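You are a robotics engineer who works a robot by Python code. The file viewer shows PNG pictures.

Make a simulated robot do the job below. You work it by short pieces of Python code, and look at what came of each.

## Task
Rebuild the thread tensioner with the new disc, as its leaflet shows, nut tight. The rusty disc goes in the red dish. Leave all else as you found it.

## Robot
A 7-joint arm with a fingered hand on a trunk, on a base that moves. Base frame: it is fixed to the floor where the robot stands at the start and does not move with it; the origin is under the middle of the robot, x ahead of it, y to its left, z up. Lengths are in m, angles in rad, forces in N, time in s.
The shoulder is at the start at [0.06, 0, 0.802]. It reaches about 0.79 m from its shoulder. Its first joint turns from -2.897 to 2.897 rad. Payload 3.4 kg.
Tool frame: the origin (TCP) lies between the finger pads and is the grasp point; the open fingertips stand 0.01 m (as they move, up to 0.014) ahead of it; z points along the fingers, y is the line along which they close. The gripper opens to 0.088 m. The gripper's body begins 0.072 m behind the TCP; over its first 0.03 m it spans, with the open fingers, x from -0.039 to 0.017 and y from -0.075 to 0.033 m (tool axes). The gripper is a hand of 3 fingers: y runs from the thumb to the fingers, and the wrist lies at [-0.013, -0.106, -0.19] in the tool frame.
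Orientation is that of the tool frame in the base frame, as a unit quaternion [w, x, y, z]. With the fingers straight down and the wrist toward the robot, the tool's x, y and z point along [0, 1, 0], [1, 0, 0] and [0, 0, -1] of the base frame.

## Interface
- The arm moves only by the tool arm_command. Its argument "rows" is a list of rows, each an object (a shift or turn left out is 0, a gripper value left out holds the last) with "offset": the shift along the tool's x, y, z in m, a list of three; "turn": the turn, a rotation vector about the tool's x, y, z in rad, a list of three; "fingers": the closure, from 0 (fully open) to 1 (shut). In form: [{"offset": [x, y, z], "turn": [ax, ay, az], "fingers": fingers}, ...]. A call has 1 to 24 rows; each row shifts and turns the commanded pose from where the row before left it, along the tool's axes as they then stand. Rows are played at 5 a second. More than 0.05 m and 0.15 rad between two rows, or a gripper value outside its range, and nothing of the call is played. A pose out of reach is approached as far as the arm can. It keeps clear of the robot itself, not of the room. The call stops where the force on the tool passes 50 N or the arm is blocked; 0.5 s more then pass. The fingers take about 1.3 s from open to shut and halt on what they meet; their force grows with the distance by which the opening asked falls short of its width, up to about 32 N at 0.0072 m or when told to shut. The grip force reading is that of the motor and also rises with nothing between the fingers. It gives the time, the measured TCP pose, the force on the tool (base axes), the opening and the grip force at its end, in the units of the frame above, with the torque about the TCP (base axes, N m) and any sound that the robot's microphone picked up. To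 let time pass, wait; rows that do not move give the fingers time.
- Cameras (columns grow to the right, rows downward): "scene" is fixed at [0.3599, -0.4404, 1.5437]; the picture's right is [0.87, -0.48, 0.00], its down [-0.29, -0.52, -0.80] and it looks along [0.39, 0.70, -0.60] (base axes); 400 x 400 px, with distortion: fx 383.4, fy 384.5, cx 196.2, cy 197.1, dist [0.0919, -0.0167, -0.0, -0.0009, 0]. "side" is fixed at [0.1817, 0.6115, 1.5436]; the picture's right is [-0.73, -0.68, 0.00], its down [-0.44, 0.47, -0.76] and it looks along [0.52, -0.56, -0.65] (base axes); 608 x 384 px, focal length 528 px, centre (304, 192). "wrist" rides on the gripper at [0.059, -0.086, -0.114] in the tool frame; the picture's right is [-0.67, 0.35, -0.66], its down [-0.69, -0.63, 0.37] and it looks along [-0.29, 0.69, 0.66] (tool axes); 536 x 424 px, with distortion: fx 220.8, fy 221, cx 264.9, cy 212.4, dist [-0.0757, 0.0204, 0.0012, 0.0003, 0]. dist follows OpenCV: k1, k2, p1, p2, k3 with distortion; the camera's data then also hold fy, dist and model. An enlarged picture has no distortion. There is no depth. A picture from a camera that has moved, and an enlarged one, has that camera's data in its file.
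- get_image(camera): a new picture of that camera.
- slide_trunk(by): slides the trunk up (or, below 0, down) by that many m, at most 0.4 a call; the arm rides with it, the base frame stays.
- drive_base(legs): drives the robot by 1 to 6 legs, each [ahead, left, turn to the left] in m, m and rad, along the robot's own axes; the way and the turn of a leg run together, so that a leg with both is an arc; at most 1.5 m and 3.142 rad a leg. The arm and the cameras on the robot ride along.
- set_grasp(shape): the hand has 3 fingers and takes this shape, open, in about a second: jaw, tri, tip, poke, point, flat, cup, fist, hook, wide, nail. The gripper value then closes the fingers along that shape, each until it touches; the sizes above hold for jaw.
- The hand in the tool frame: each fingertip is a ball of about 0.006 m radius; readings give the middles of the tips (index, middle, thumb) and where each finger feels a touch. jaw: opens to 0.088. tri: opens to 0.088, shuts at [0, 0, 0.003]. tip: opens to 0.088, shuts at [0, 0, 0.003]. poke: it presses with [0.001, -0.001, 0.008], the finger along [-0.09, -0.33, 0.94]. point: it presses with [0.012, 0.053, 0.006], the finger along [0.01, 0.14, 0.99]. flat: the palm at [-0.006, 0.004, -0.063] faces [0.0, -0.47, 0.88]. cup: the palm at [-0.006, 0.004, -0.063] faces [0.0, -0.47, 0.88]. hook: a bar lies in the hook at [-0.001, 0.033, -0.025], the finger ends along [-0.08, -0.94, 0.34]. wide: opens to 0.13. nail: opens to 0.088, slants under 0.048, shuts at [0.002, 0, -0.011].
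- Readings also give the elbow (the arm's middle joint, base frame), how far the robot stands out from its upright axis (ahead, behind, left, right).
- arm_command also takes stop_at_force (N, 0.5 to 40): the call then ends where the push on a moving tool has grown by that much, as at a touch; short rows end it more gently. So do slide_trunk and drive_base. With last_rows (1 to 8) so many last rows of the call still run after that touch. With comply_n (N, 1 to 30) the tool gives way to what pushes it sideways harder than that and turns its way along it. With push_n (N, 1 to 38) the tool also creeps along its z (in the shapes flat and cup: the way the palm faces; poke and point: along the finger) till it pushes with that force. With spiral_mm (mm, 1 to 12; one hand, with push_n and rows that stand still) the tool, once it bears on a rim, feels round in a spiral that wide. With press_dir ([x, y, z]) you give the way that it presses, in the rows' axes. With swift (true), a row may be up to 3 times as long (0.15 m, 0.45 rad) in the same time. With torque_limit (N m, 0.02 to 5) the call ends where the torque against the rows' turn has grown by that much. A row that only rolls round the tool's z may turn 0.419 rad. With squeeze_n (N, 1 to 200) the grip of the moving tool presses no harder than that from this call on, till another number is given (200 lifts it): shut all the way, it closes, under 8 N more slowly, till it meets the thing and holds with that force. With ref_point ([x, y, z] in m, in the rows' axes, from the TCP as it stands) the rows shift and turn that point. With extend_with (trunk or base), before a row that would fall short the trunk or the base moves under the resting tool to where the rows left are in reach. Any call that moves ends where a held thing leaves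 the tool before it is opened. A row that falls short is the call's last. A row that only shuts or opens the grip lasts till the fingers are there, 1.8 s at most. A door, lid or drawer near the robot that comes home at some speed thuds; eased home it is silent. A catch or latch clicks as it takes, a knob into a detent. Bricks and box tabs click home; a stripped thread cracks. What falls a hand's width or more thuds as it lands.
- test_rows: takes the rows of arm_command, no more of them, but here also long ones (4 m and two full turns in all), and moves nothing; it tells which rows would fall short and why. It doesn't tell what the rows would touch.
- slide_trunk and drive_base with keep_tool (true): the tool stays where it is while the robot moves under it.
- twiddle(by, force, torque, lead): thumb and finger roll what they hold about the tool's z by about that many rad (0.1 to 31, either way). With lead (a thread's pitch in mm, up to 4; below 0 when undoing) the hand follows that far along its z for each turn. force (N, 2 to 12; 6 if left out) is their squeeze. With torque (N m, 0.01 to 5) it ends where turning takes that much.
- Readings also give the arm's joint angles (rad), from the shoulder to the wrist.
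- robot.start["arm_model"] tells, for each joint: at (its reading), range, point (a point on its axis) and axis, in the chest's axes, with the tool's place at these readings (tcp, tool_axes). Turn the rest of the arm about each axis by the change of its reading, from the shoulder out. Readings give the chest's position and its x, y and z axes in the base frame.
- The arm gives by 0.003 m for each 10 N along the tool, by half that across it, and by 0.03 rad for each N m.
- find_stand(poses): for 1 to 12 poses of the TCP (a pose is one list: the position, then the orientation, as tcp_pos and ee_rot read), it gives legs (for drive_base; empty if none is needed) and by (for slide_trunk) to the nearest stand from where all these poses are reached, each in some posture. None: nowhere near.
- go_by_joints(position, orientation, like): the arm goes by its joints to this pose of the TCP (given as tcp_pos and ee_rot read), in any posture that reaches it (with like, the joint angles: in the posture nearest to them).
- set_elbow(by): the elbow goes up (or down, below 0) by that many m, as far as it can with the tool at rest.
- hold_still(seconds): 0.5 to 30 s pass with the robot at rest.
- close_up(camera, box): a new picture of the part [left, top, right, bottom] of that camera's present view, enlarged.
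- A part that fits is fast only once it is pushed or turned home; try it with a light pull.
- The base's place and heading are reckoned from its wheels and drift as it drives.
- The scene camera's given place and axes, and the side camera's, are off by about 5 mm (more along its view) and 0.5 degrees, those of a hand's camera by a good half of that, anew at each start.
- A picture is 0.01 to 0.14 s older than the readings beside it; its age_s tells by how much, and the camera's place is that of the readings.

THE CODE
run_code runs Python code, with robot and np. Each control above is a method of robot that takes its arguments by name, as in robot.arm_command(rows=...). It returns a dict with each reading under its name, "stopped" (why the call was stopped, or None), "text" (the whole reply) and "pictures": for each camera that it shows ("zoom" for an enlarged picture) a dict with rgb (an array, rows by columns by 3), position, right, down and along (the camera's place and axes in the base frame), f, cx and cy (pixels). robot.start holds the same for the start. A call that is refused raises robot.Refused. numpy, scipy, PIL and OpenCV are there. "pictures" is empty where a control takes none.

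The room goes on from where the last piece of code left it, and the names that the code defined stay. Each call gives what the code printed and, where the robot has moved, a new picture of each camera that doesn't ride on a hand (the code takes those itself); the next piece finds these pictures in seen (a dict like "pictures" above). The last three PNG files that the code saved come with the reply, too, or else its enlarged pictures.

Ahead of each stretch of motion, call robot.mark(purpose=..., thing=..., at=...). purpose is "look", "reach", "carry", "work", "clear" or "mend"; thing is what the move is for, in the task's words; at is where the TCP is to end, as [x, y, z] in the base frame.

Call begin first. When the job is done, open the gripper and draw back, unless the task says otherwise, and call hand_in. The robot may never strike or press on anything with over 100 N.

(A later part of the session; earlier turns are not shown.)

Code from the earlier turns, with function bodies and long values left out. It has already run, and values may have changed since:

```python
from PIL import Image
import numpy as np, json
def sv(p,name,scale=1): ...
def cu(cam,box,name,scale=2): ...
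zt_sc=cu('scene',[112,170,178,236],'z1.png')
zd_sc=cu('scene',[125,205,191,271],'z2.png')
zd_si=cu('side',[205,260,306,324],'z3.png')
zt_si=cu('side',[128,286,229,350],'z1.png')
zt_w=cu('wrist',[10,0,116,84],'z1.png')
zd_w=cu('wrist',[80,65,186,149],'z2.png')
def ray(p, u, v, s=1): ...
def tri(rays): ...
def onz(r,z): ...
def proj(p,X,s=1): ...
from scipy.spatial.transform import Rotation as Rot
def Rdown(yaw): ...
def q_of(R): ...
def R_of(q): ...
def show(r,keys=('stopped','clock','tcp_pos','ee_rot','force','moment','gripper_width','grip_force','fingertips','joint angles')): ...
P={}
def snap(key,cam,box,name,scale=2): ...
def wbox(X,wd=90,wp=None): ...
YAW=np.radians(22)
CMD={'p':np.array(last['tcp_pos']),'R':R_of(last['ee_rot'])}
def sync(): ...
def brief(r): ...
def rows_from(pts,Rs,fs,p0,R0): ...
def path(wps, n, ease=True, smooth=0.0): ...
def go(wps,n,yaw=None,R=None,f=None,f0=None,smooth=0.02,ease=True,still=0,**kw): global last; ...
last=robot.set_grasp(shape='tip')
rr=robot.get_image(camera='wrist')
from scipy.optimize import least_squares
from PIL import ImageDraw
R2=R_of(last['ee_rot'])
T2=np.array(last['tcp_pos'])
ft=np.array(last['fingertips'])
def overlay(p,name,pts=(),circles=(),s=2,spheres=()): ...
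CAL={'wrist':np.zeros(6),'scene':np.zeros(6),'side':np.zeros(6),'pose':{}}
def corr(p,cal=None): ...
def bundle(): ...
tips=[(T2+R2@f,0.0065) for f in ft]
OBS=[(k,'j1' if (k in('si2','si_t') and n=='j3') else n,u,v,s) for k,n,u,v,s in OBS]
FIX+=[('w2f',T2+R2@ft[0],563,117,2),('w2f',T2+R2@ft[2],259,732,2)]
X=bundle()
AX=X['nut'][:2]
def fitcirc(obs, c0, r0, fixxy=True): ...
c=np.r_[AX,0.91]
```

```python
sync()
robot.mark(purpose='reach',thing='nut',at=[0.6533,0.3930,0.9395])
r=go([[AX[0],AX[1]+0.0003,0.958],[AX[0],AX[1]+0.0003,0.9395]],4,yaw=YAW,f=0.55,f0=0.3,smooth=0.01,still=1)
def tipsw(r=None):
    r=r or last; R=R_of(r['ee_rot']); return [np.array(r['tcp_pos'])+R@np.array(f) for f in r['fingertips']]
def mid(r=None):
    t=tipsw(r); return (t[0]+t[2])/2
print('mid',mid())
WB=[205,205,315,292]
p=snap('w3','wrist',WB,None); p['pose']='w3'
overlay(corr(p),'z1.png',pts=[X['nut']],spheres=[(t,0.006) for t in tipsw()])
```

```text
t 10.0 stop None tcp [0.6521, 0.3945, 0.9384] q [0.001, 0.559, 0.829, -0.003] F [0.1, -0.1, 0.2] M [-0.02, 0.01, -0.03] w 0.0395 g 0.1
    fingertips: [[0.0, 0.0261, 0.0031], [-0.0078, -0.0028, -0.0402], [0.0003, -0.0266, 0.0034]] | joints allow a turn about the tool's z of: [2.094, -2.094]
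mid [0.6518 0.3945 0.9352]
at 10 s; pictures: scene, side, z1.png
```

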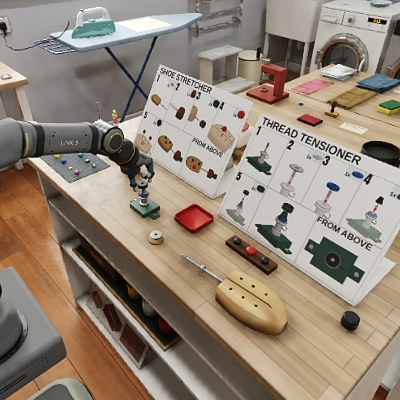

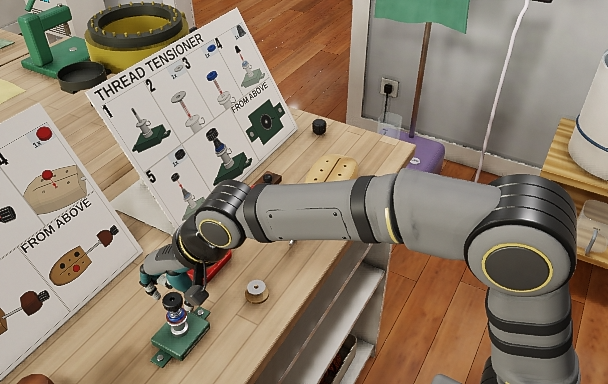

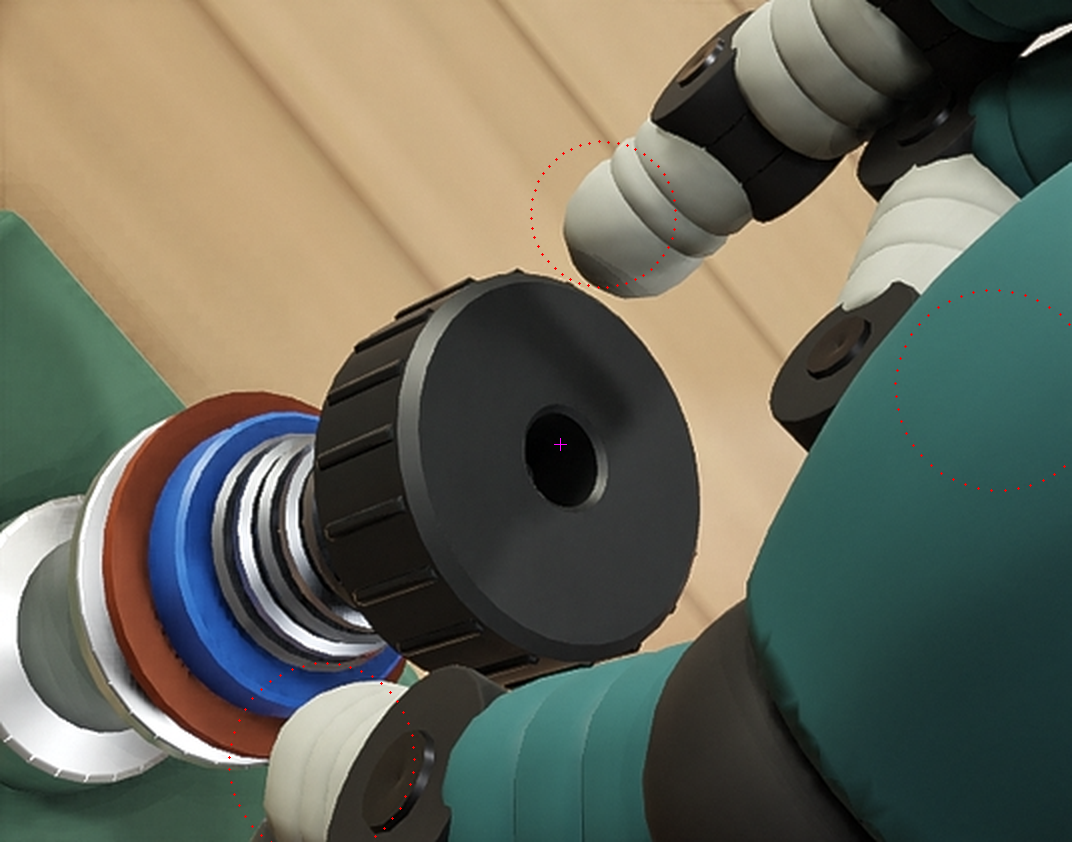

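```python
def camM(p):
    M=np.array([p['right'],p['down'],p['along']]).T; U,_,Vt=np.linalg.svd(M); return U@Vt
for p_,t,q in [(robot.start['pictures']['wrist'],robot.start['tcp_pos'],robot.start['ee_rot']),(P['w0t'],robot.start['tcp_pos'],robot.start['ee_rot'])]+[(P[k],P[k]['tcp'],P[k]['q']) for k in('w1t','w2t','w3')]:
    R=R_of(q); print(R.T@(p_['position']-np.array(t)), Rot.from_matrix(R.T@camM(p_)).as_rotvec(), p_['position'])
for k in ('wrist',): print(robot.get_image(camera='wrist')['pictures']['wrist']['position'])
print(robot.test_rows(rows=[{'offset':[0,0,0]}]))
```

```text
[ 0.0598 -0.0864 -0.1153] [-0.7275  0.8214  2.2831] [0.3495 0.0634 1.2258]
[ 0.0598 -0.0864 -0.1153] [-0.7275  0.8214  2.2831] [0.3495 0.0634 1.2258]
[ 0.0594 -0.0863 -0.1132] [-0.7248  0.8185  2.2829] [0.4834 0.3354 1.2233]
[ 0.0593 -0.0857 -0.1153] [-0.7239  0.8193  2.2836] [0.5483 0.4128 1.0899]
[ 0.0582 -0.0866 -0.1169] [-0.7244  0.8166  2.2854] [0.5502 0.4167 1.0553]
[0.5502 0.4167 1.0553]
{'stopped': None, 'text': 'every row is in reach\nfingertips at the last pose, as now bent (base frame): [[0.676, 0.404, 0.936], [0.652, 0.386, 0.979], [0.627, 0.384, 0.936]]', 'every row is in reach': '', 'fingertips at the last pose, as now bent (base frame)': [[0.676, 0.404, 0.936], [0.652, 0.386, 0.979], [0.627, 0.384, 0.936]], 'pictures': {}}
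at 10 s; pictures: scene, side
```

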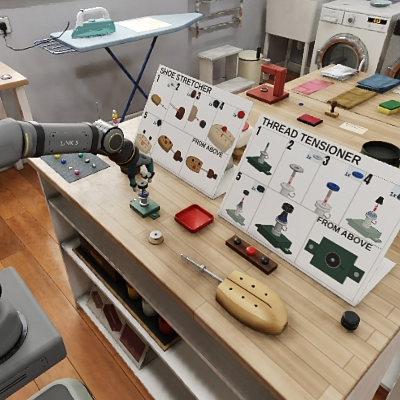

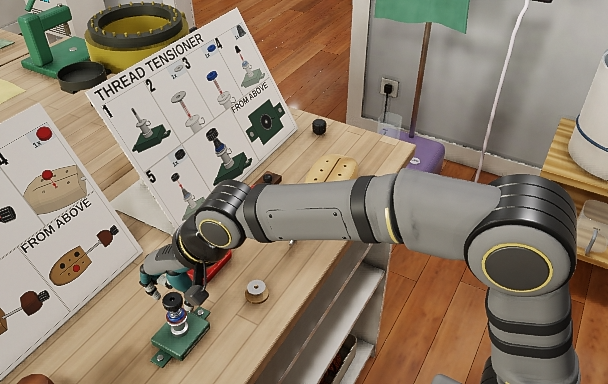

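```python
SCB=[110,160,176,226]; SIB=[120,268,221,332]
snap('sc3','scene',SCB,None); snap('si3','side',SIB,None)
CT=np.array([0.0593,-0.0862,-0.1145]); CR=Rot.from_rotvec([-0.725,0.819,2.2838]).as_matrix()
def tool_from_cam(p):
    R=camM(p)@CR.T; return p['position']-R@CT,R
T,R=tool_from_cam(P['w3']); print(T,Rot.from_matrix(Rdown(YAW).T@R).as_rotvec())
sp=[(T+R@np.array(f),0.0058) for f in last['fingertips']]
overlay(corr(P['sc3']),'z1.png',spheres=sp,pts=[X['nut']],s=3)
overlay(corr(P['si3']),'z2.png',spheres=sp,pts=[X['nut']])
overlay(corr(P['w3']),'z3.png',spheres=sp,pts=[X['nut']])
```

```text
[0.6519 0.3932 0.9406] [ 0.0058 -0.0047  0.0008]
at 10 s; pictures: z1.png, z2.png, z3.png
```

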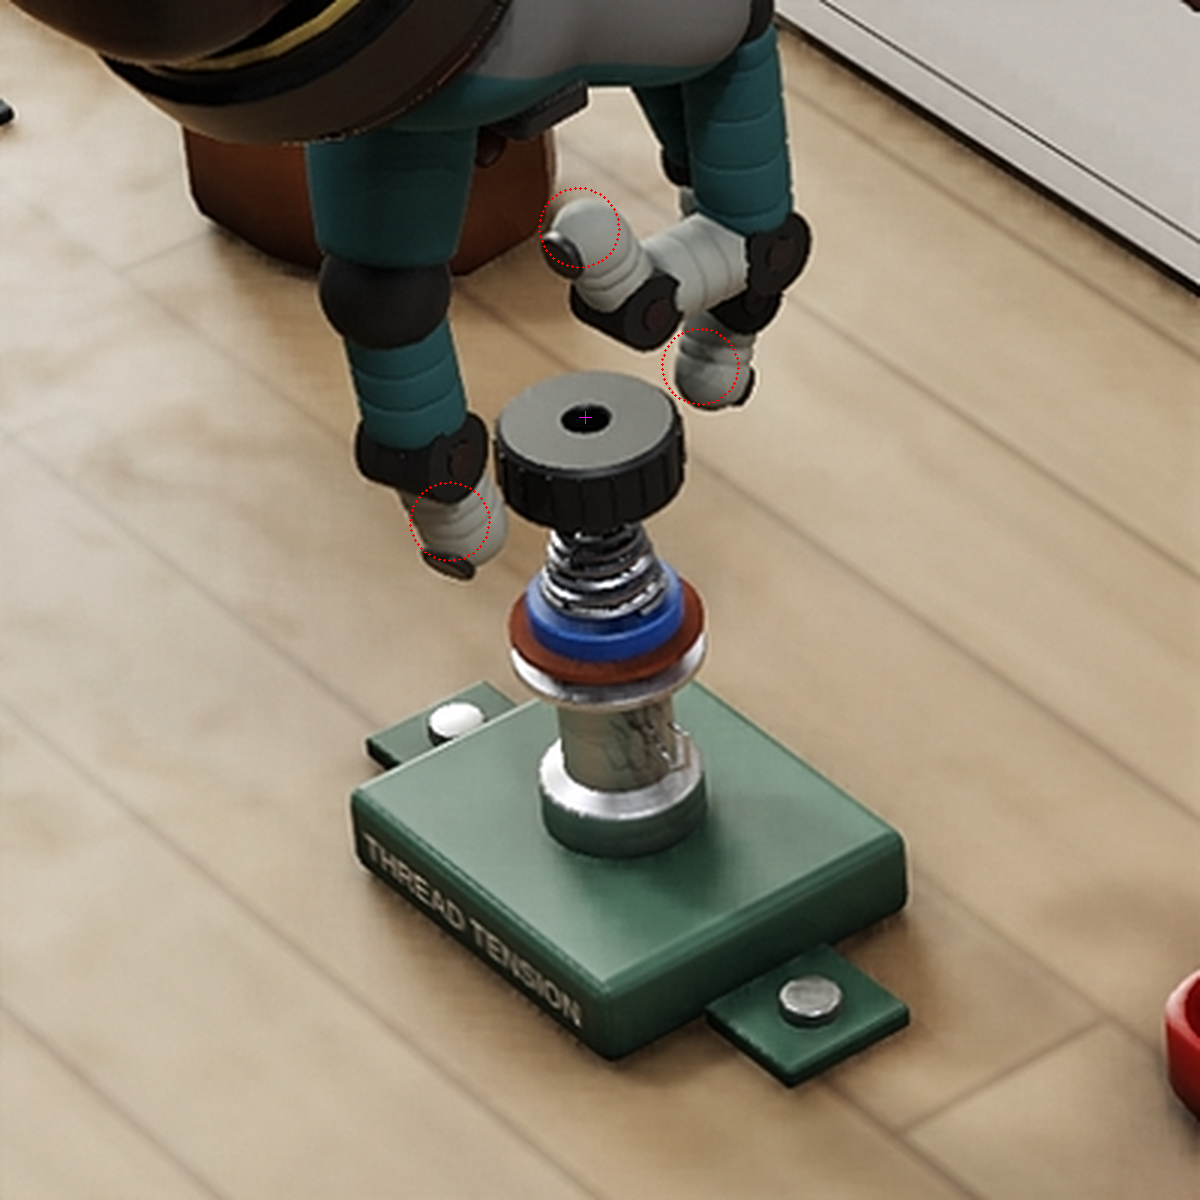

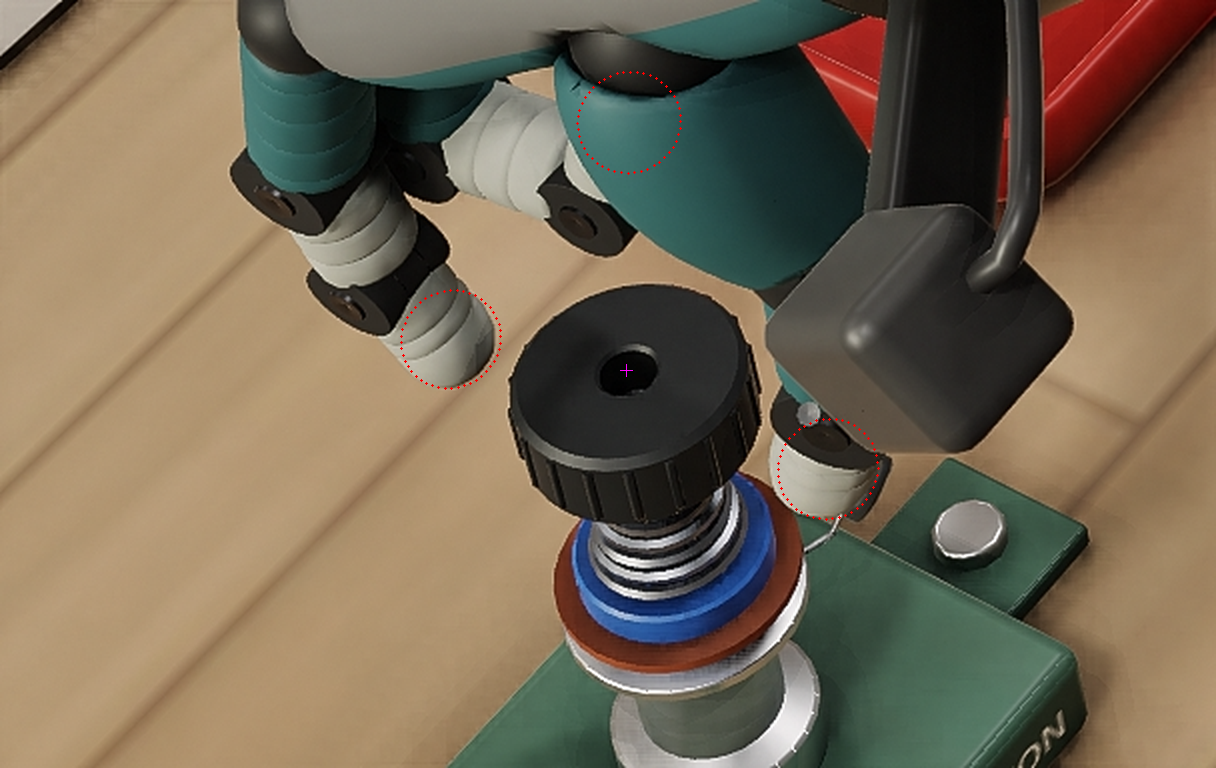

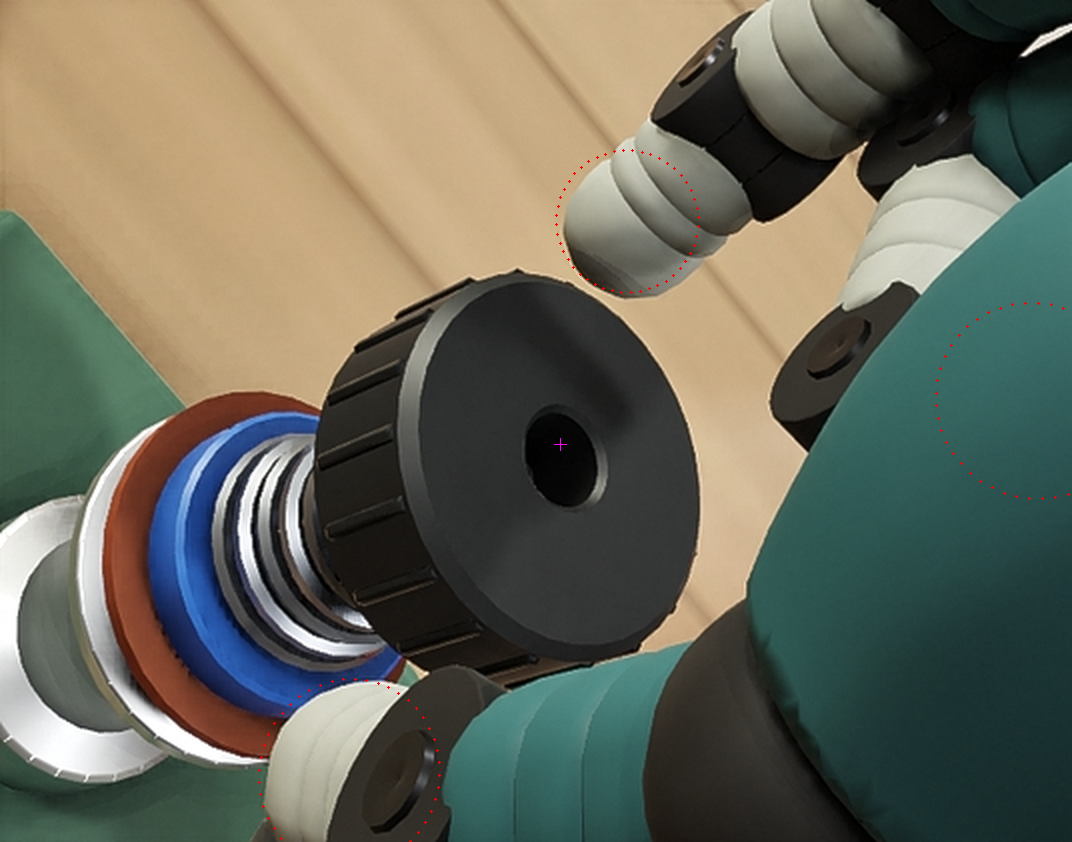

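```python
# tool stops: name -> readings
ST={'w0':dict(tcp=np.array(robot.start['tcp_pos']),q=robot.start['ee_rot'],ft=None,pic='w0t'),
    'w1':dict(tcp=P['w1t']['tcp'],q=P['w1t']['q'],ft=None,pic='w1t'),
    'w2':dict(tcp=T2,q=P['w2t']['q'],ft=ft,pic='w2t'),
    'w3':dict(tcp=np.array(last['tcp_pos']),q=last['ee_rot'],ft=np.array(last['fingertips']),pic='w3')}
TIP=[('sc2','w2',0,781,524,3),('sc2','w2',2,430,745,3),('sc2','w2',1,613,403,3),('si2','w2',0,381,308,2),('si2','w2',2,878,477,2),('w2f','w2',0,563,117,2),('w2f','w2',2,259,732,2),
     ('sc3','w3',0,713,371,3),('sc3','w3',2,467,526,3),('sc3','w3',1,586,235,3),('si3','w3',0,445,338,2),('si3','w3',2,820,470,2),('w3','w3',0,631,230,2),('w3','w3',2,352,771,2)]
OBS+=[('w3','nut',566,455,2),('w2f','nut',264,402,2)]
SOL={}
def corr(p,cal=None):
    cal=cal or CAL
    if p['cam']=='wrist':
        if p.get('pose') in cal.get('tool',{}): T,R=cal['tool'][p['pose']]
        else: T,R=tool_from_cam(p)
        pos=T+R@CT; M=R@CR
    else: pos=p['position']; M=camM(p)
    d=cal[p['cam']]; pos=pos+M@d[:3]; M=M@Rot.from_rotvec(d[3:]).as_matrix()
    q=dict(p); q.update(position=pos,right=M[:,0],down=M[:,1],along=M[:,2]); return q
def bundle():
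    names=sorted({o[1] for o in OBS}); poses=sorted(ST)
    X0=[X[n] if n in X else tri([ray(corr(P[o[0]]),*o[2:]) for o in OBS if o[1]==n])[0] for n in names]
    tipk=sorted({(t[1],t[2]) for t in TIP}); n0=18+6*len(poses); n1=n0+3*len(names)
    TC={k:tool_from_cam(P[ST[k]['pic']]) for k in poses}; RQ={k:R_of(ST[k]['q']) for k in poses}
    def unpack(x):
        tool={k:(TC[k][0]+x[18+6*i:21+6*i],Rot.from_rotvec(x[21+6*i:24+6*i]).as_matrix()@TC[k][1]) for i,k in enumerate(poses)}
        cal={'wrist':x[0:6],'scene':x[6:12],'side':x[12:18],'tool':tool}
        return cal,dict(zip(names,x[n0:n1].reshape(-1,3))),dict(zip(tipk,x[n1:].reshape(-1,3)))
    def res(x):
        cal,Xs,dt=unpack(x); C={k:corr(P[k],cal) for k in {o[0] for o in OBS}|{o[0] for o in TIP}}; r=[]
        for k,n,u,v,s in OBS: r+=list((proj(C[k],Xs[n],s)-[u,v])/(3.0 if n[0] in 'jl' else 1.5))
        for k,st,i,u,v,s in TIP:
            T,R=cal['tool'][st]; r+=list((proj(C[k],T+R@(ST[st]['ft'][i]+dt[(st,i)]),s)-[u,v])/3.0)
        for k in tipk: r+=list(dt[k]/0.0003)
        r+=list(cal['wrist']/([0.003]*3+[0.005]*3))
        for c in('scene','side'): r+=list(cal[c]/([0.008]*3+[0.012]*3))
        for i,k in enumerate(poses):
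            sg=np.array([0.008,0.008,0.001,0.003,0.003,0.012] if k=='w0' else [0.001]*3+[0.002]*3); T,R=cal['tool'][k]
            r+=list(x[18+6*i:24+6*i]/sg); r+=list(np.r_[T-ST[k]['tcp'],Rot.from_matrix(R@RQ[k].T).as_rotvec()]/sg)
        js=[Xs[n][2] for n in names if n[0]=='j']; r+=list((np.array(js)-np.mean(js))/0.0003)
        r.append((Xs['sL'][2]-Xs['sR'][2])/0.0002)
        r+=list(((Xs['sL']+Xs['sR'])/2-Xs['nut'])[:2]/0.0003)
        return np.array(r)
    x0=np.r_[np.zeros(n0),np.ravel(X0),np.zeros(3*len(tipk))]
    s=least_squares(res,x0,x_scale=0.001,loss='soft_l1'); cal,Xs,dt=unpack(s.x)
    CAL.update(cal); rr=res(s.x)
    for n in names: print(n,Xs[n])
    for c in('wrist','scene','side'): print(c,cal[c])
    for k in poses: print(k,cal['tool'][k][0],'tcp-true',1000*(ST[k]['tcp']-cal['tool'][k][0]),'cam-true',1000*(TC[k][0]-cal['tool'][k][0]),'tilt',cal['tool'][k][1][:2,2])
    A=OBS+TIP; e=[np.hypot(*rr[2*i:2*i+2]) for i in range(len(A))]
    print('cost',s.cost,'worst',[(A[i][:3],round(float(e[i]),1)) for i in np.argsort(e)[::-1][:5]])
    return Xs
X=bundle(); AX=X['nut'][:2]
T,R=CAL['tool']['w3']; print('mid',T+R@(ST['w3']['ft'][0]+ST['w3']['ft'][2])/2,'cmd',CMD['p'])
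```

```text
disc [0.6272 0.2582 0.8714]
j1 [0.6652 0.3176 0.851 ]
j2 [0.6223 0.3078 0.8511]
j3 [0.7038 0.327  0.851 ]
lf [0.8224 0.2669 0.8533]
nut [0.6525 0.393  0.9422]
sL [0.6416 0.4389 0.8574]
sR [0.6633 0.347  0.8574]
wrist [-0.0006  0.0006 -0.001   0.0019 -0.0059  0.0028]
scene [-0.0018 -0.0095 -0.0027 -0.0104  0.0026 -0.0003]
side [-0.0001 -0.0024 -0.0008  0.0053 -0.0087 -0.0035]
w0 [0.4378 0.0083 1.1109] tcp-true [-2.0616 -4.886  -0.4251] cam-true [-1.9734 -4.5111  0.6104] tilt [-0.0003 -0.0015]
w1 [0.5806 0.2963 1.1098] tcp-true [ 0.1714 -0.0567  0.4945] cam-true [ 0.0559  0.0678 -0.8122] tilt [ 0.0015 -0.0012]
w2 [0.6501 0.3904 0.9753] tcp-true [ 0.2727 -0.2008 -0.4294] cam-true [0.7333 0.1184 0.3687] tilt [0.0036 0.0023]
w3 [0.6526 0.3936 0.9391] tcp-true [-0.5004  0.853  -0.718 ] cam-true [-0.6974 -0.4745  1.4643] tilt [-0.0024 -0.0063]
cost 18.027733220931502 worst [(('w0d', 'j2', 122), 1.9), (('sc3', 'w3', 2), 1.7), (('sc2', 'w2', 0), 1.5), (('si2', 'w2', 2), 1.3), (('sc_t', 'sL', 280), 1.1)]
mid [0.6523 0.3937 0.9359] cmd [0.6532 0.393  0.9395]
at 10 s; pictures: none, as the robot has not moved
```

```python
robot.mark(purpose='work',thing='nut (unscrew)',at=[0.6526,0.3935,0.941])
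r=robot.twiddle(by=-6.28,force=8,torque=0.5,lead=-1.0); last=r; print(r['text'])
snap('sc4','scene',SCB,None); snap('si4','side',SIB,None); p=snap('w4','wrist',WB,None)
overlay(corr(P['sc4']),'z1.png',pts=[X['nut']],s=3)
overlay(corr(P['si4']),'z2.png',pts=[X['nut']])
overlay(corr(P['w4']),'z3.png',pts=[X['nut']])
```

```text
clock: 45.2
tcp_pos: [0.6515, 0.3941, 0.9407]
ee_rot: [0.002, 0.558, 0.83, 0.0]
force: [0.5, 0.2, 0.1]
mean force: [-0.03, 0.15, -0.34]
moment: [-0.01, -0.03, 0.02]
gripper_width: 0.0334
grip_force: 0.0
shape: tip
fingertips: [[0.0007, 0.0223, 0.0034], [-0.0072, -0.0036, -0.0402], [0.0005, -0.0235, 0.0021]]
joint angles: [-0.063, 0.122, 0.094, 1.805, -0.01, 0.569, -0.01]
elbow: [0.2781, 0.2312, 1.2058]
trunk travel left (down, up): [-0.425, 0.165]
robot x, y, heading: [0.1561, 0.1934, 0.22]
stands out: [0.568, 0.266, 0.268, 0.281]
chest position: [0.1559, 0.1967, 0.9514]
chest axes: [[0.9754, 0.2202, 0.0003], [-0.2202, 0.9754, -0.0006], [-0.0004, 0.0006, 1.0]]
fingers rolled: -6.283
strokes: 4
at 45 s; pictures: scene, side, z1.png, z2.png, z3.png
```

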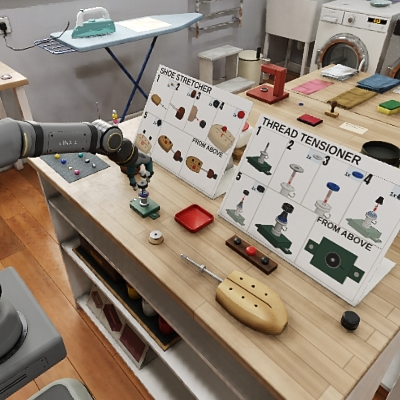

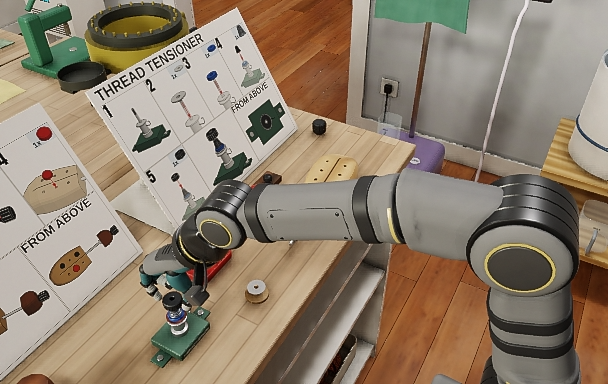

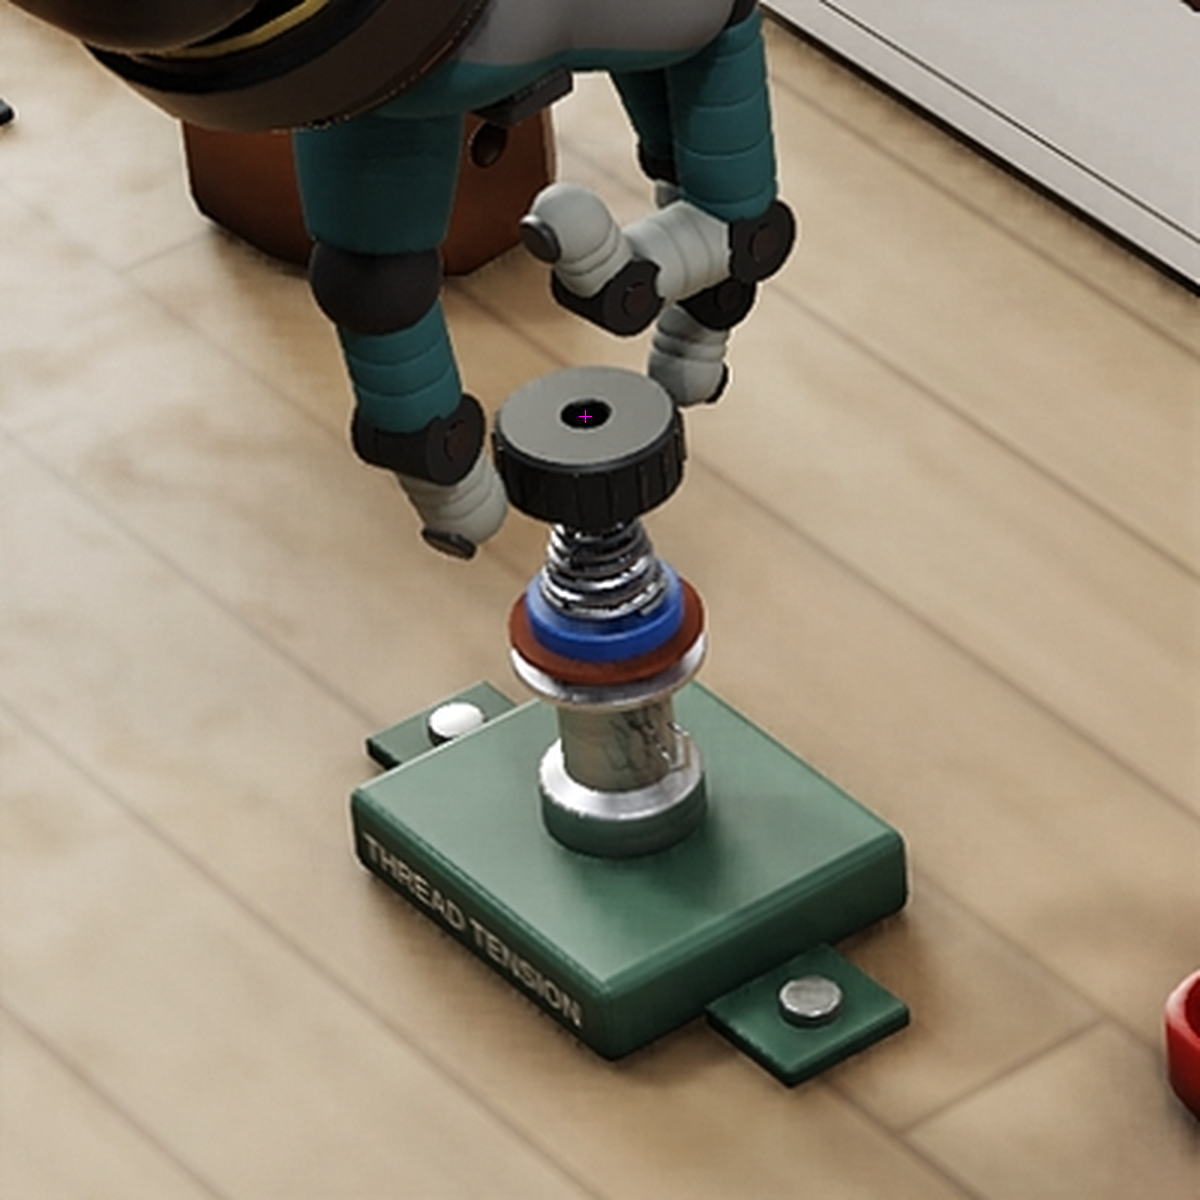

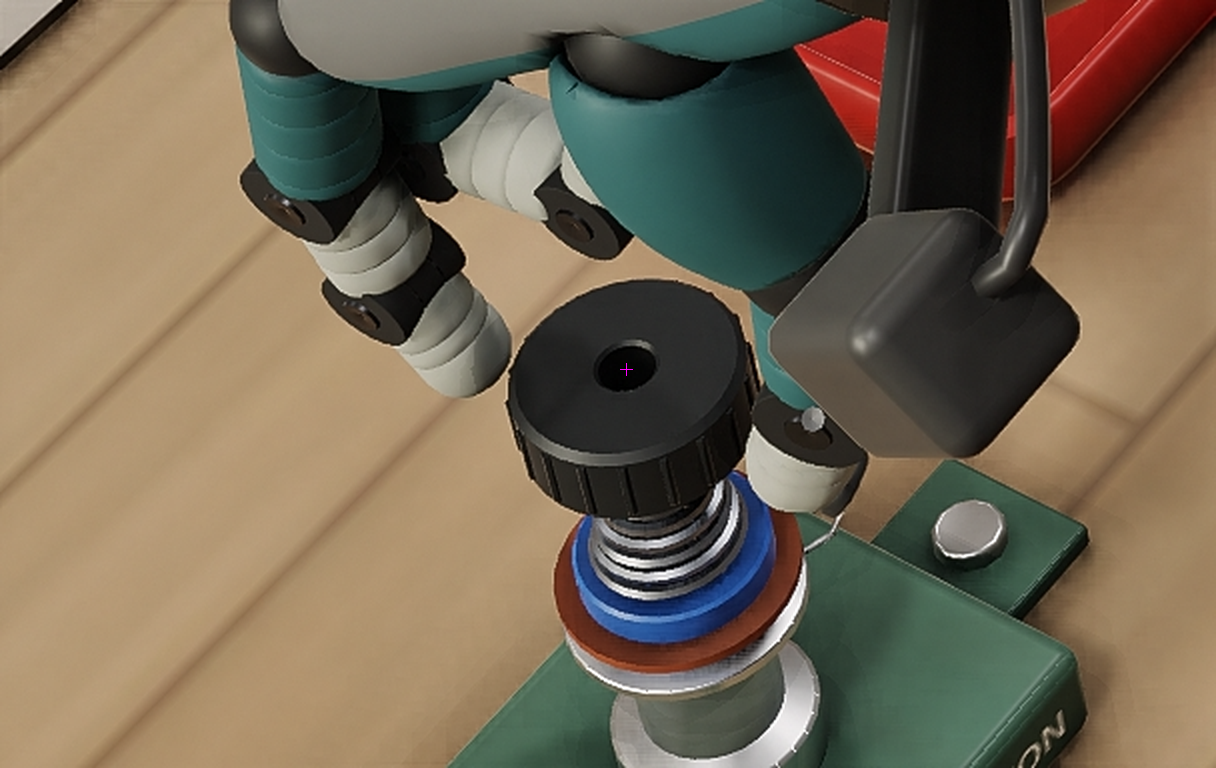

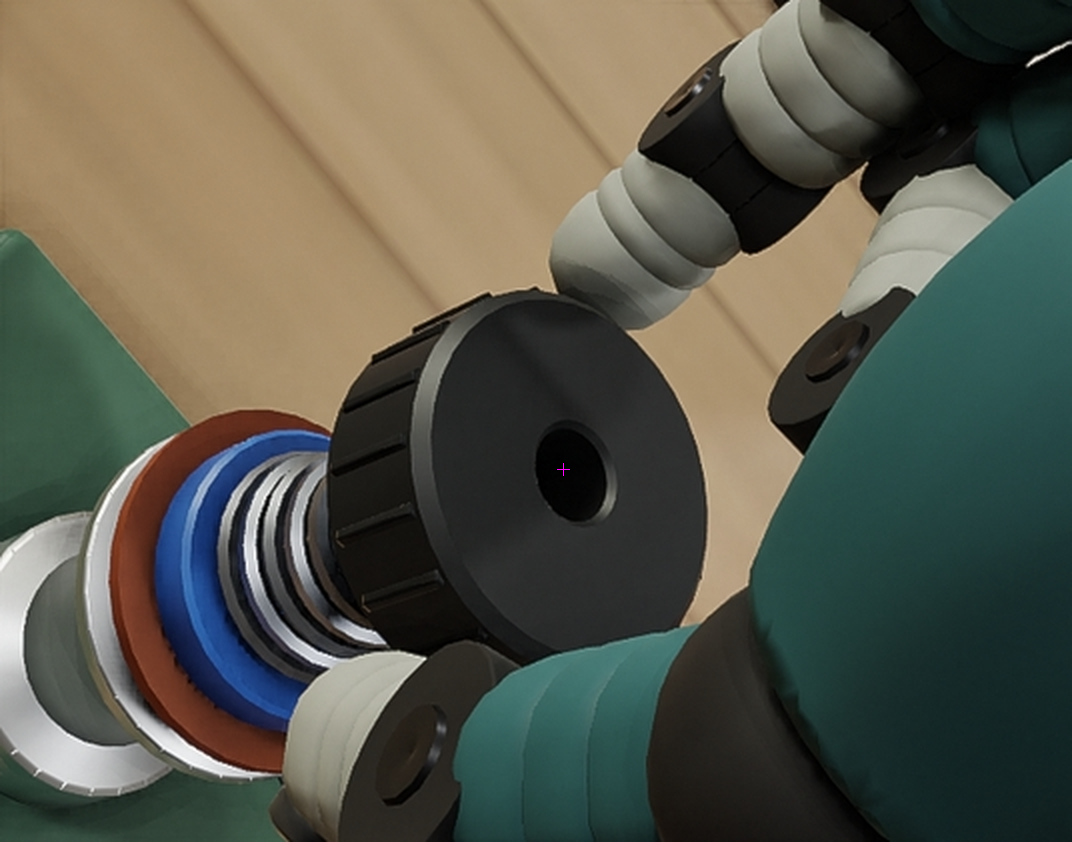

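```python
def T3(*obs): 
    Xp,e=tri([ray(corr(P[k]),u,v,s) for k,u,v,s in obs]); return Xp,np.round(np.array(e)*1000,2)
print('nut',T3(('sc4',585,412,3),('si4',625,365,2)))
i=T3(('sc4',685,367,3),('si4',462,348,2)); t=T3(('sc4',467,505,3),('si4',797,464,2)); print(i,t,(i[0]+t[0])/2)
i=T3(('sc3',713,371,3),('si3',445,338,2)); t=T3(('sc3',467,526,3),('si3',820,470,2)); print(i,t,(i[0]+t[0])/2)
print(tool_from_cam(P['w4'])[0], robot.test_rows(rows=[{'offset':[0,0,0]}])['text'])
```

```text
nut (array([0.6525, 0.3931, 0.9431]), array([0.02, 0.02]))
(array([0.6729, 0.4033, 0.9383]), array([0.06, 0.06])) (array([0.6298, 0.3859, 0.938 ]), array([0.27, 0.27])) [0.6513 0.3946 0.9381]
(array([0.6773, 0.4031, 0.9362]), array([0.03, 0.03])) (array([0.6287, 0.3838, 0.9358]), array([0.3, 0.3])) [0.653  0.3934 0.936 ]
[0.6513 0.3949 0.9415] every row is in reach
fingertips at the last pose, as now bent (base frame): [[0.673, 0.403, 0.936], [0.65, 0.387, 0.98], [0.629, 0.386, 0.937]]
at 45 s; pictures: scene, side
```

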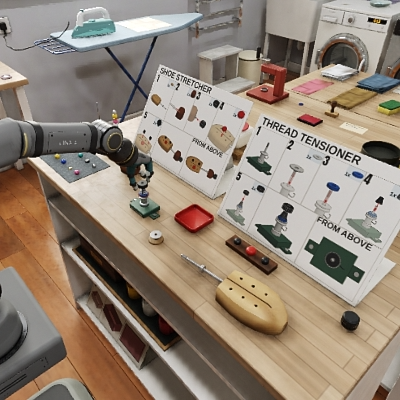

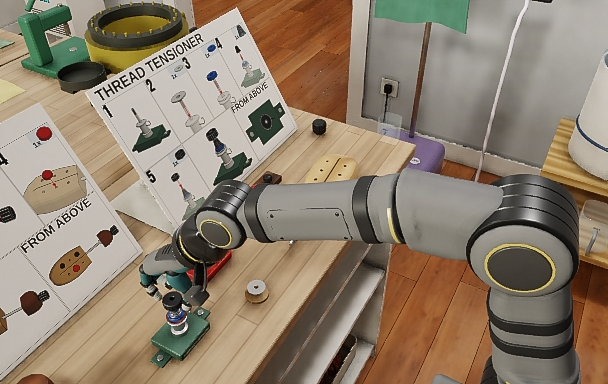

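```python
def nudge(d,n=1,**kw):
    return go([CMD['p']+np.array(d)],n,ease=False,**kw)
CMD['p']=np.array([0.6513,0.3946,0.9410]); CMD['R']=Rdown(YAW)
robot.mark(purpose='work',thing='nut (unscrew)',at=[0.6525,0.393,0.946])
nudge([0.0011,-0.0014,-0.0003])
r=robot.twiddle(by=-31,force=6,lead=-1.0); last=r; brief(r)
def look(tag,pts=None,which=('sc','si','w'),spheres=(),circles=()):
    pts=[X['nut']] if pts is None else pts
    if 'sc' in which: snap('sc'+tag,'scene',SCB,None); overlay(corr(P['sc'+tag]),'z1.png',pts=pts,s=3,circles=circles)
    if 'si' in which: snap('si'+tag,'side',SIB,None); overlay(corr(P['si'+tag]),'z2.png',pts=pts,circles=circles)
    if 'w' in which: snap('w'+tag,'wrist',WB,None); overlay(corr(P['w'+tag]),'z3.png',pts=pts,circles=circles)
look('5')
```

```text
t 45.8 stop None tcp [0.6541, 0.3926, 0.9411] q [0.002, 0.558, 0.83, 0.0] F [0.6, 0.1, -0.8] M [-0.01, 0.01, 0.0] w 0.0334 g 0.0
    fingertips: [[0.0007, 0.0223, 0.0034], [-0.0072, -0.0036, -0.0402], [0.0005, -0.0235, 0.0021]] | joints allow a turn about the tool's z of: [2.094, -1.92]
t 108.4 stop None tcp [0.6544, 0.3922, 0.9464] q [0.017, -0.273, 0.962, 0.003] F [-0.2, -0.2, -0.2] M [0.01, 0.0, 0.02] w 0.0323 g 0.1
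    mean force: [-0.02, 0.52, 0.32] | fingertips: [[0.0003, 0.0218, 0.0032], [-0.0066, -0.0033, -0.0403], [-0.0009, -0.0228, 0.0026]] | fingers rolled: -14.312 | strokes: 6
at 108 s; pictures: scene, side, z1.png, z2.png, z3.png
```

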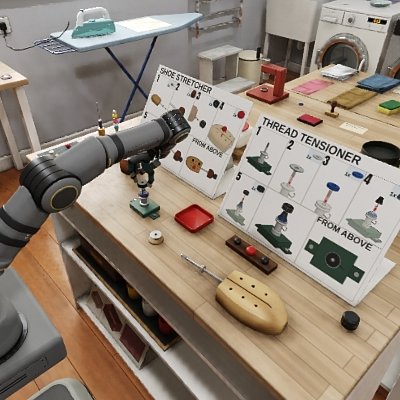

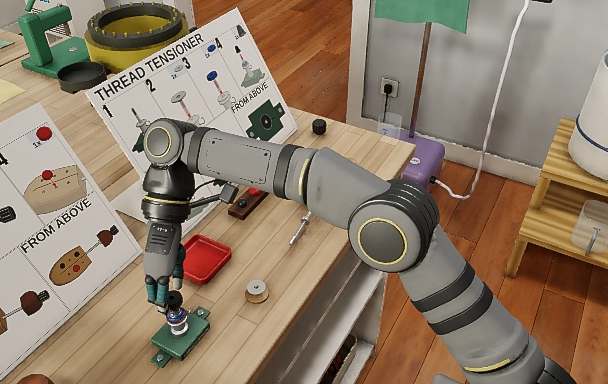

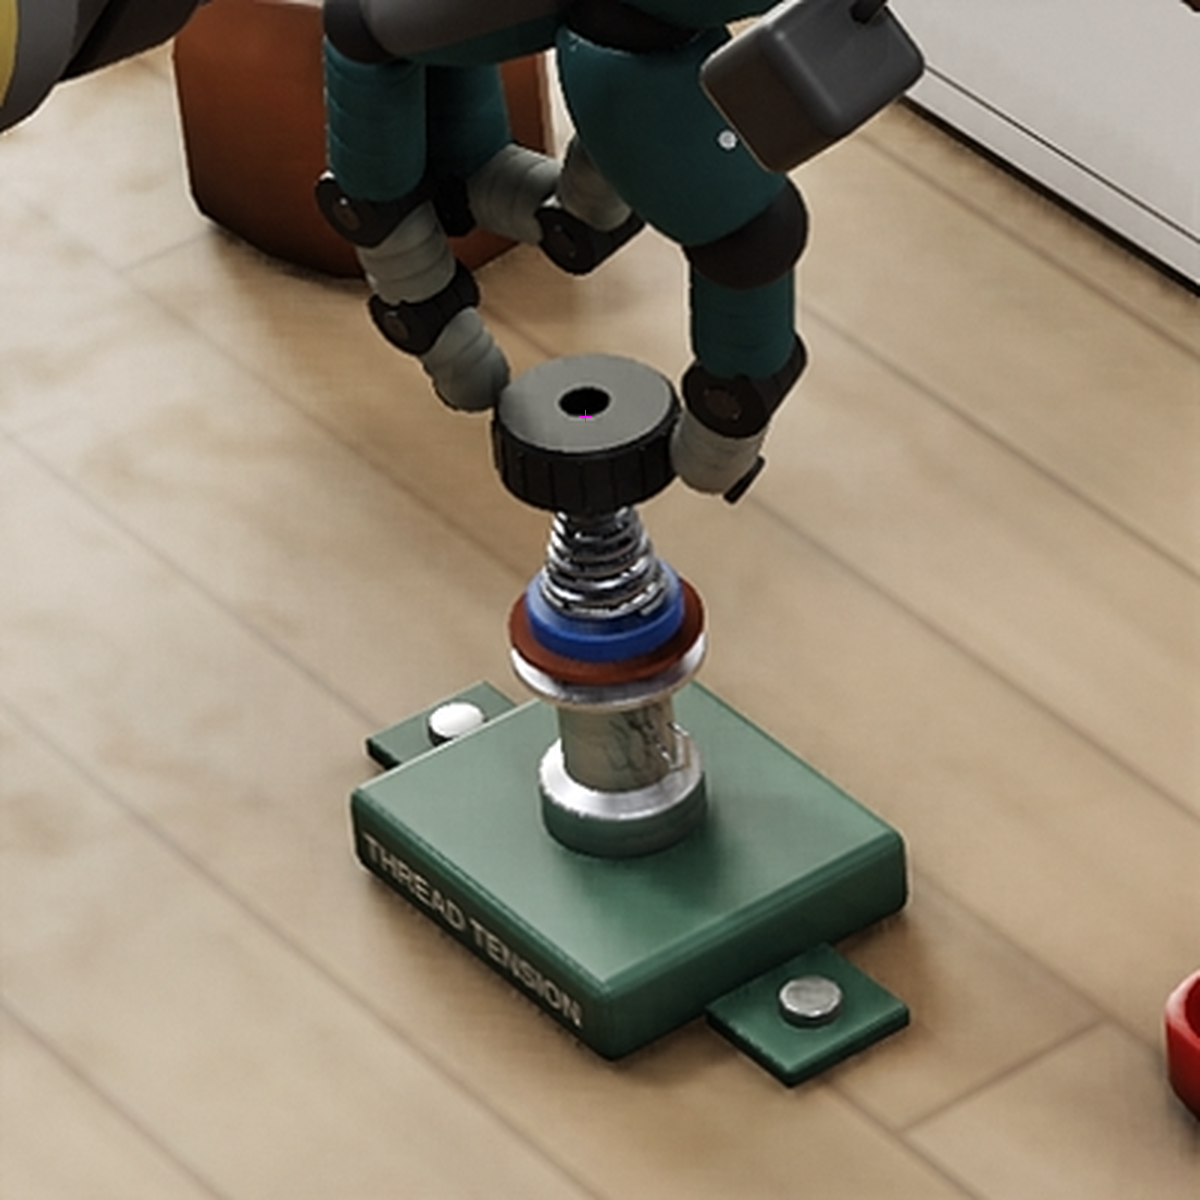

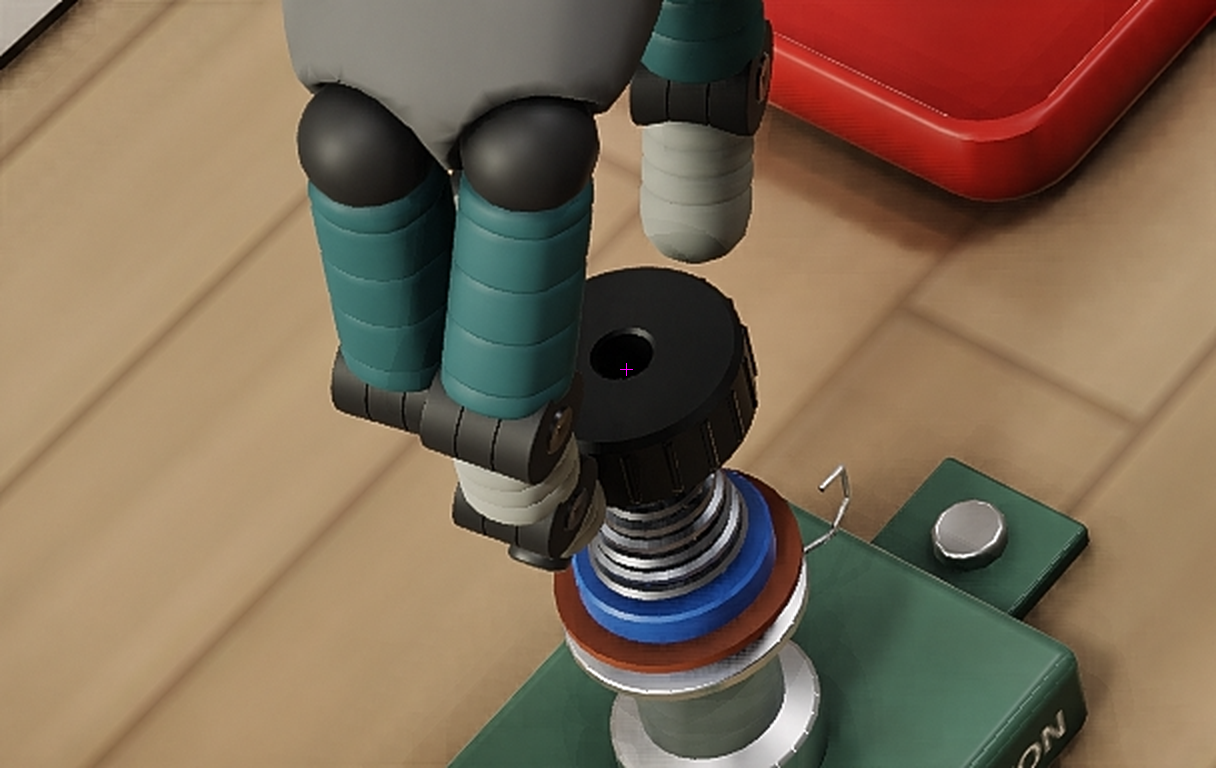

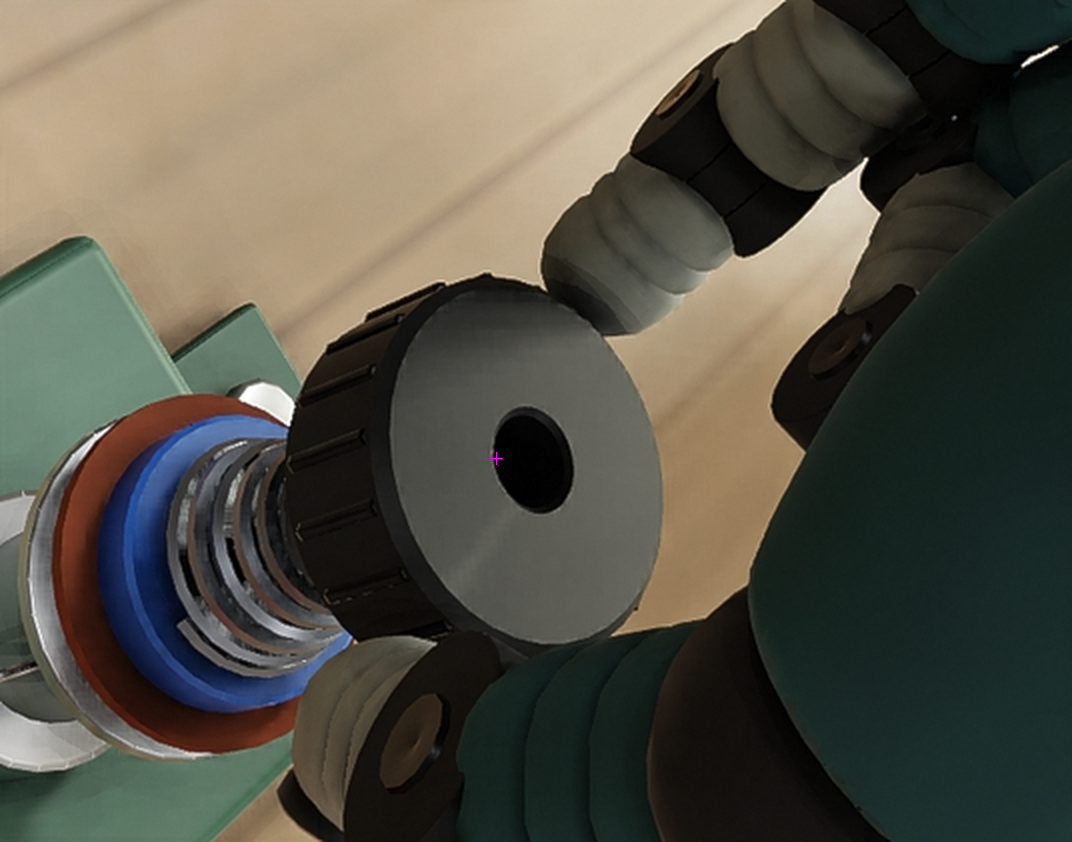

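```python
print(last['text'])
print('nut',T3(('sc5',584,400,3),('si5',622,353,2)))
print('thumb',T3(('sc5',712,453,3),('si5',695,210,2)))
T,R=tool_from_cam(P['w5']); print(T,R, np.degrees(np.arctan2(R[1,1],R[0,1])))
print(tipsw(),mid())
```

```text
clock: 108.4
tcp_pos: [0.6544, 0.3922, 0.9464]
ee_rot: [0.017, -0.273, 0.962, 0.003]
force: [-0.2, -0.2, -0.2]
mean force: [-0.02, 0.52, 0.32]
moment: [0.01, 0.0, 0.02]
gripper_width: 0.0323
grip_force: 0.1
shape: tip
fingertips: [[0.0003, 0.0218, 0.0032], [-0.0066, -0.0033, -0.0403], [-0.0009, -0.0228, 0.0026]]
joint angles: [0.222, 0.735, 0.374, 0.941, 0.382, 1.641, -1.834]
elbow: [0.4106, 0.2199, 1.1275]
trunk travel left (down, up): [-0.425, 0.165]
robot x, y, heading: [0.1561, 0.1934, 0.22]
stands out: [0.61, 0.266, 0.268, 0.281]
chest position: [0.1566, 0.1962, 0.9519]
chest axes: [[0.9754, 0.2203, 0.0], [-0.2203, 0.9754, -0.0005], [-0.0001, 0.0005, 1.0]]
fingers rolled: -14.312
strokes: 6
nut (array([0.6525, 0.393 , 0.9453]), array([0.02, 0.02]))
thumb (array([0.665 , 0.3733, 0.9438]), array([0.34, 0.34]))
[0.6534 0.394  0.9449] [[-0.8488 -0.5277  0.0325]
 [-0.5276  0.8494  0.0143]
 [-0.0352 -0.0051 -0.9994]] 121.85337703599143
[array([0.6428, 0.4106, 0.9431]), array([0.6605, 0.3923, 0.9869]), array([0.6672, 0.3733, 0.9439])] [0.655  0.392  0.9435]
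at 108 s; pictures: none, as the robot has not moved
```

```python
def avgR(*Rs): return Rot.from_matrix(np.array(Rs)).mean().as_matrix()
CMD['p']=np.array([0.653,0.3927,0.946]); CMD['R']=avgR(R,R_of(last['ee_rot']))
def swing(p1,yaw0,yaw1,n,f=None,still=1,pz=None,**kw):
    # turn about the vertical from yaw0 to yaw1; level out and shift in the first rows
    global last
    p0,R0=CMD['p'],CMD['R']; t=np.arange(1,n+1)/n; e=0.6*t+0.4*(0.5-0.5*np.cos(np.pi*t))
    tilt=Rot.from_matrix(R0@Rdown(yaw0).T).as_rotvec()
    pts=[p0+(np.array(p1)-p0)*x for x in e]
    Rs=[Rot.from_rotvec(tilt*(1-x)).as_matrix()@Rdown(yaw0+(yaw1-yaw0)*x) for x in e]
    rows=rows_from(pts,Rs,[f]*n,p0,R0)+[{'offset':[0,0,0]}]*still
    r=robot.arm_command(rows=rows,**kw); last=r; CMD['p'],CMD['R']=pts[-1],Rs[-1]
    brief(r); return r
robot.mark(purpose='work',thing='nut (unscrew)',at=[0.6525,0.393,0.9412])
r=swing([0.6525,0.393,0.9412],np.radians(121.8),np.radians(-45),23,f=0.56)
look('6',pts=[[0.6525,0.393,0.9453]])
print(last['joint angles'],tool_from_cam(P['w6'])[0])
```

```text
t 113.5 stop None tcp [0.6545, 0.3932, 0.9403] q [0.001, 0.925, 0.381, 0.001] F [0.9, 0.4, 0.0] M [0.0, 0.01, 0.02] w 0.0373 g 0.1
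    fingertips: [[-0.0011, 0.0244, 0.0034], [-0.0066, -0.0033, -0.0403], [-0.0004, -0.0267, 0.0023]] | joints allow a turn about the tool's z of: [0.873, -3.142]
[-0.41, 0.37, -0.023, 1.48, -0.667, 1.243, 1.606] [0.653  0.3922 0.9411]
at 114 s; pictures: scene, side, z1.png, z2.png, z3.png
```

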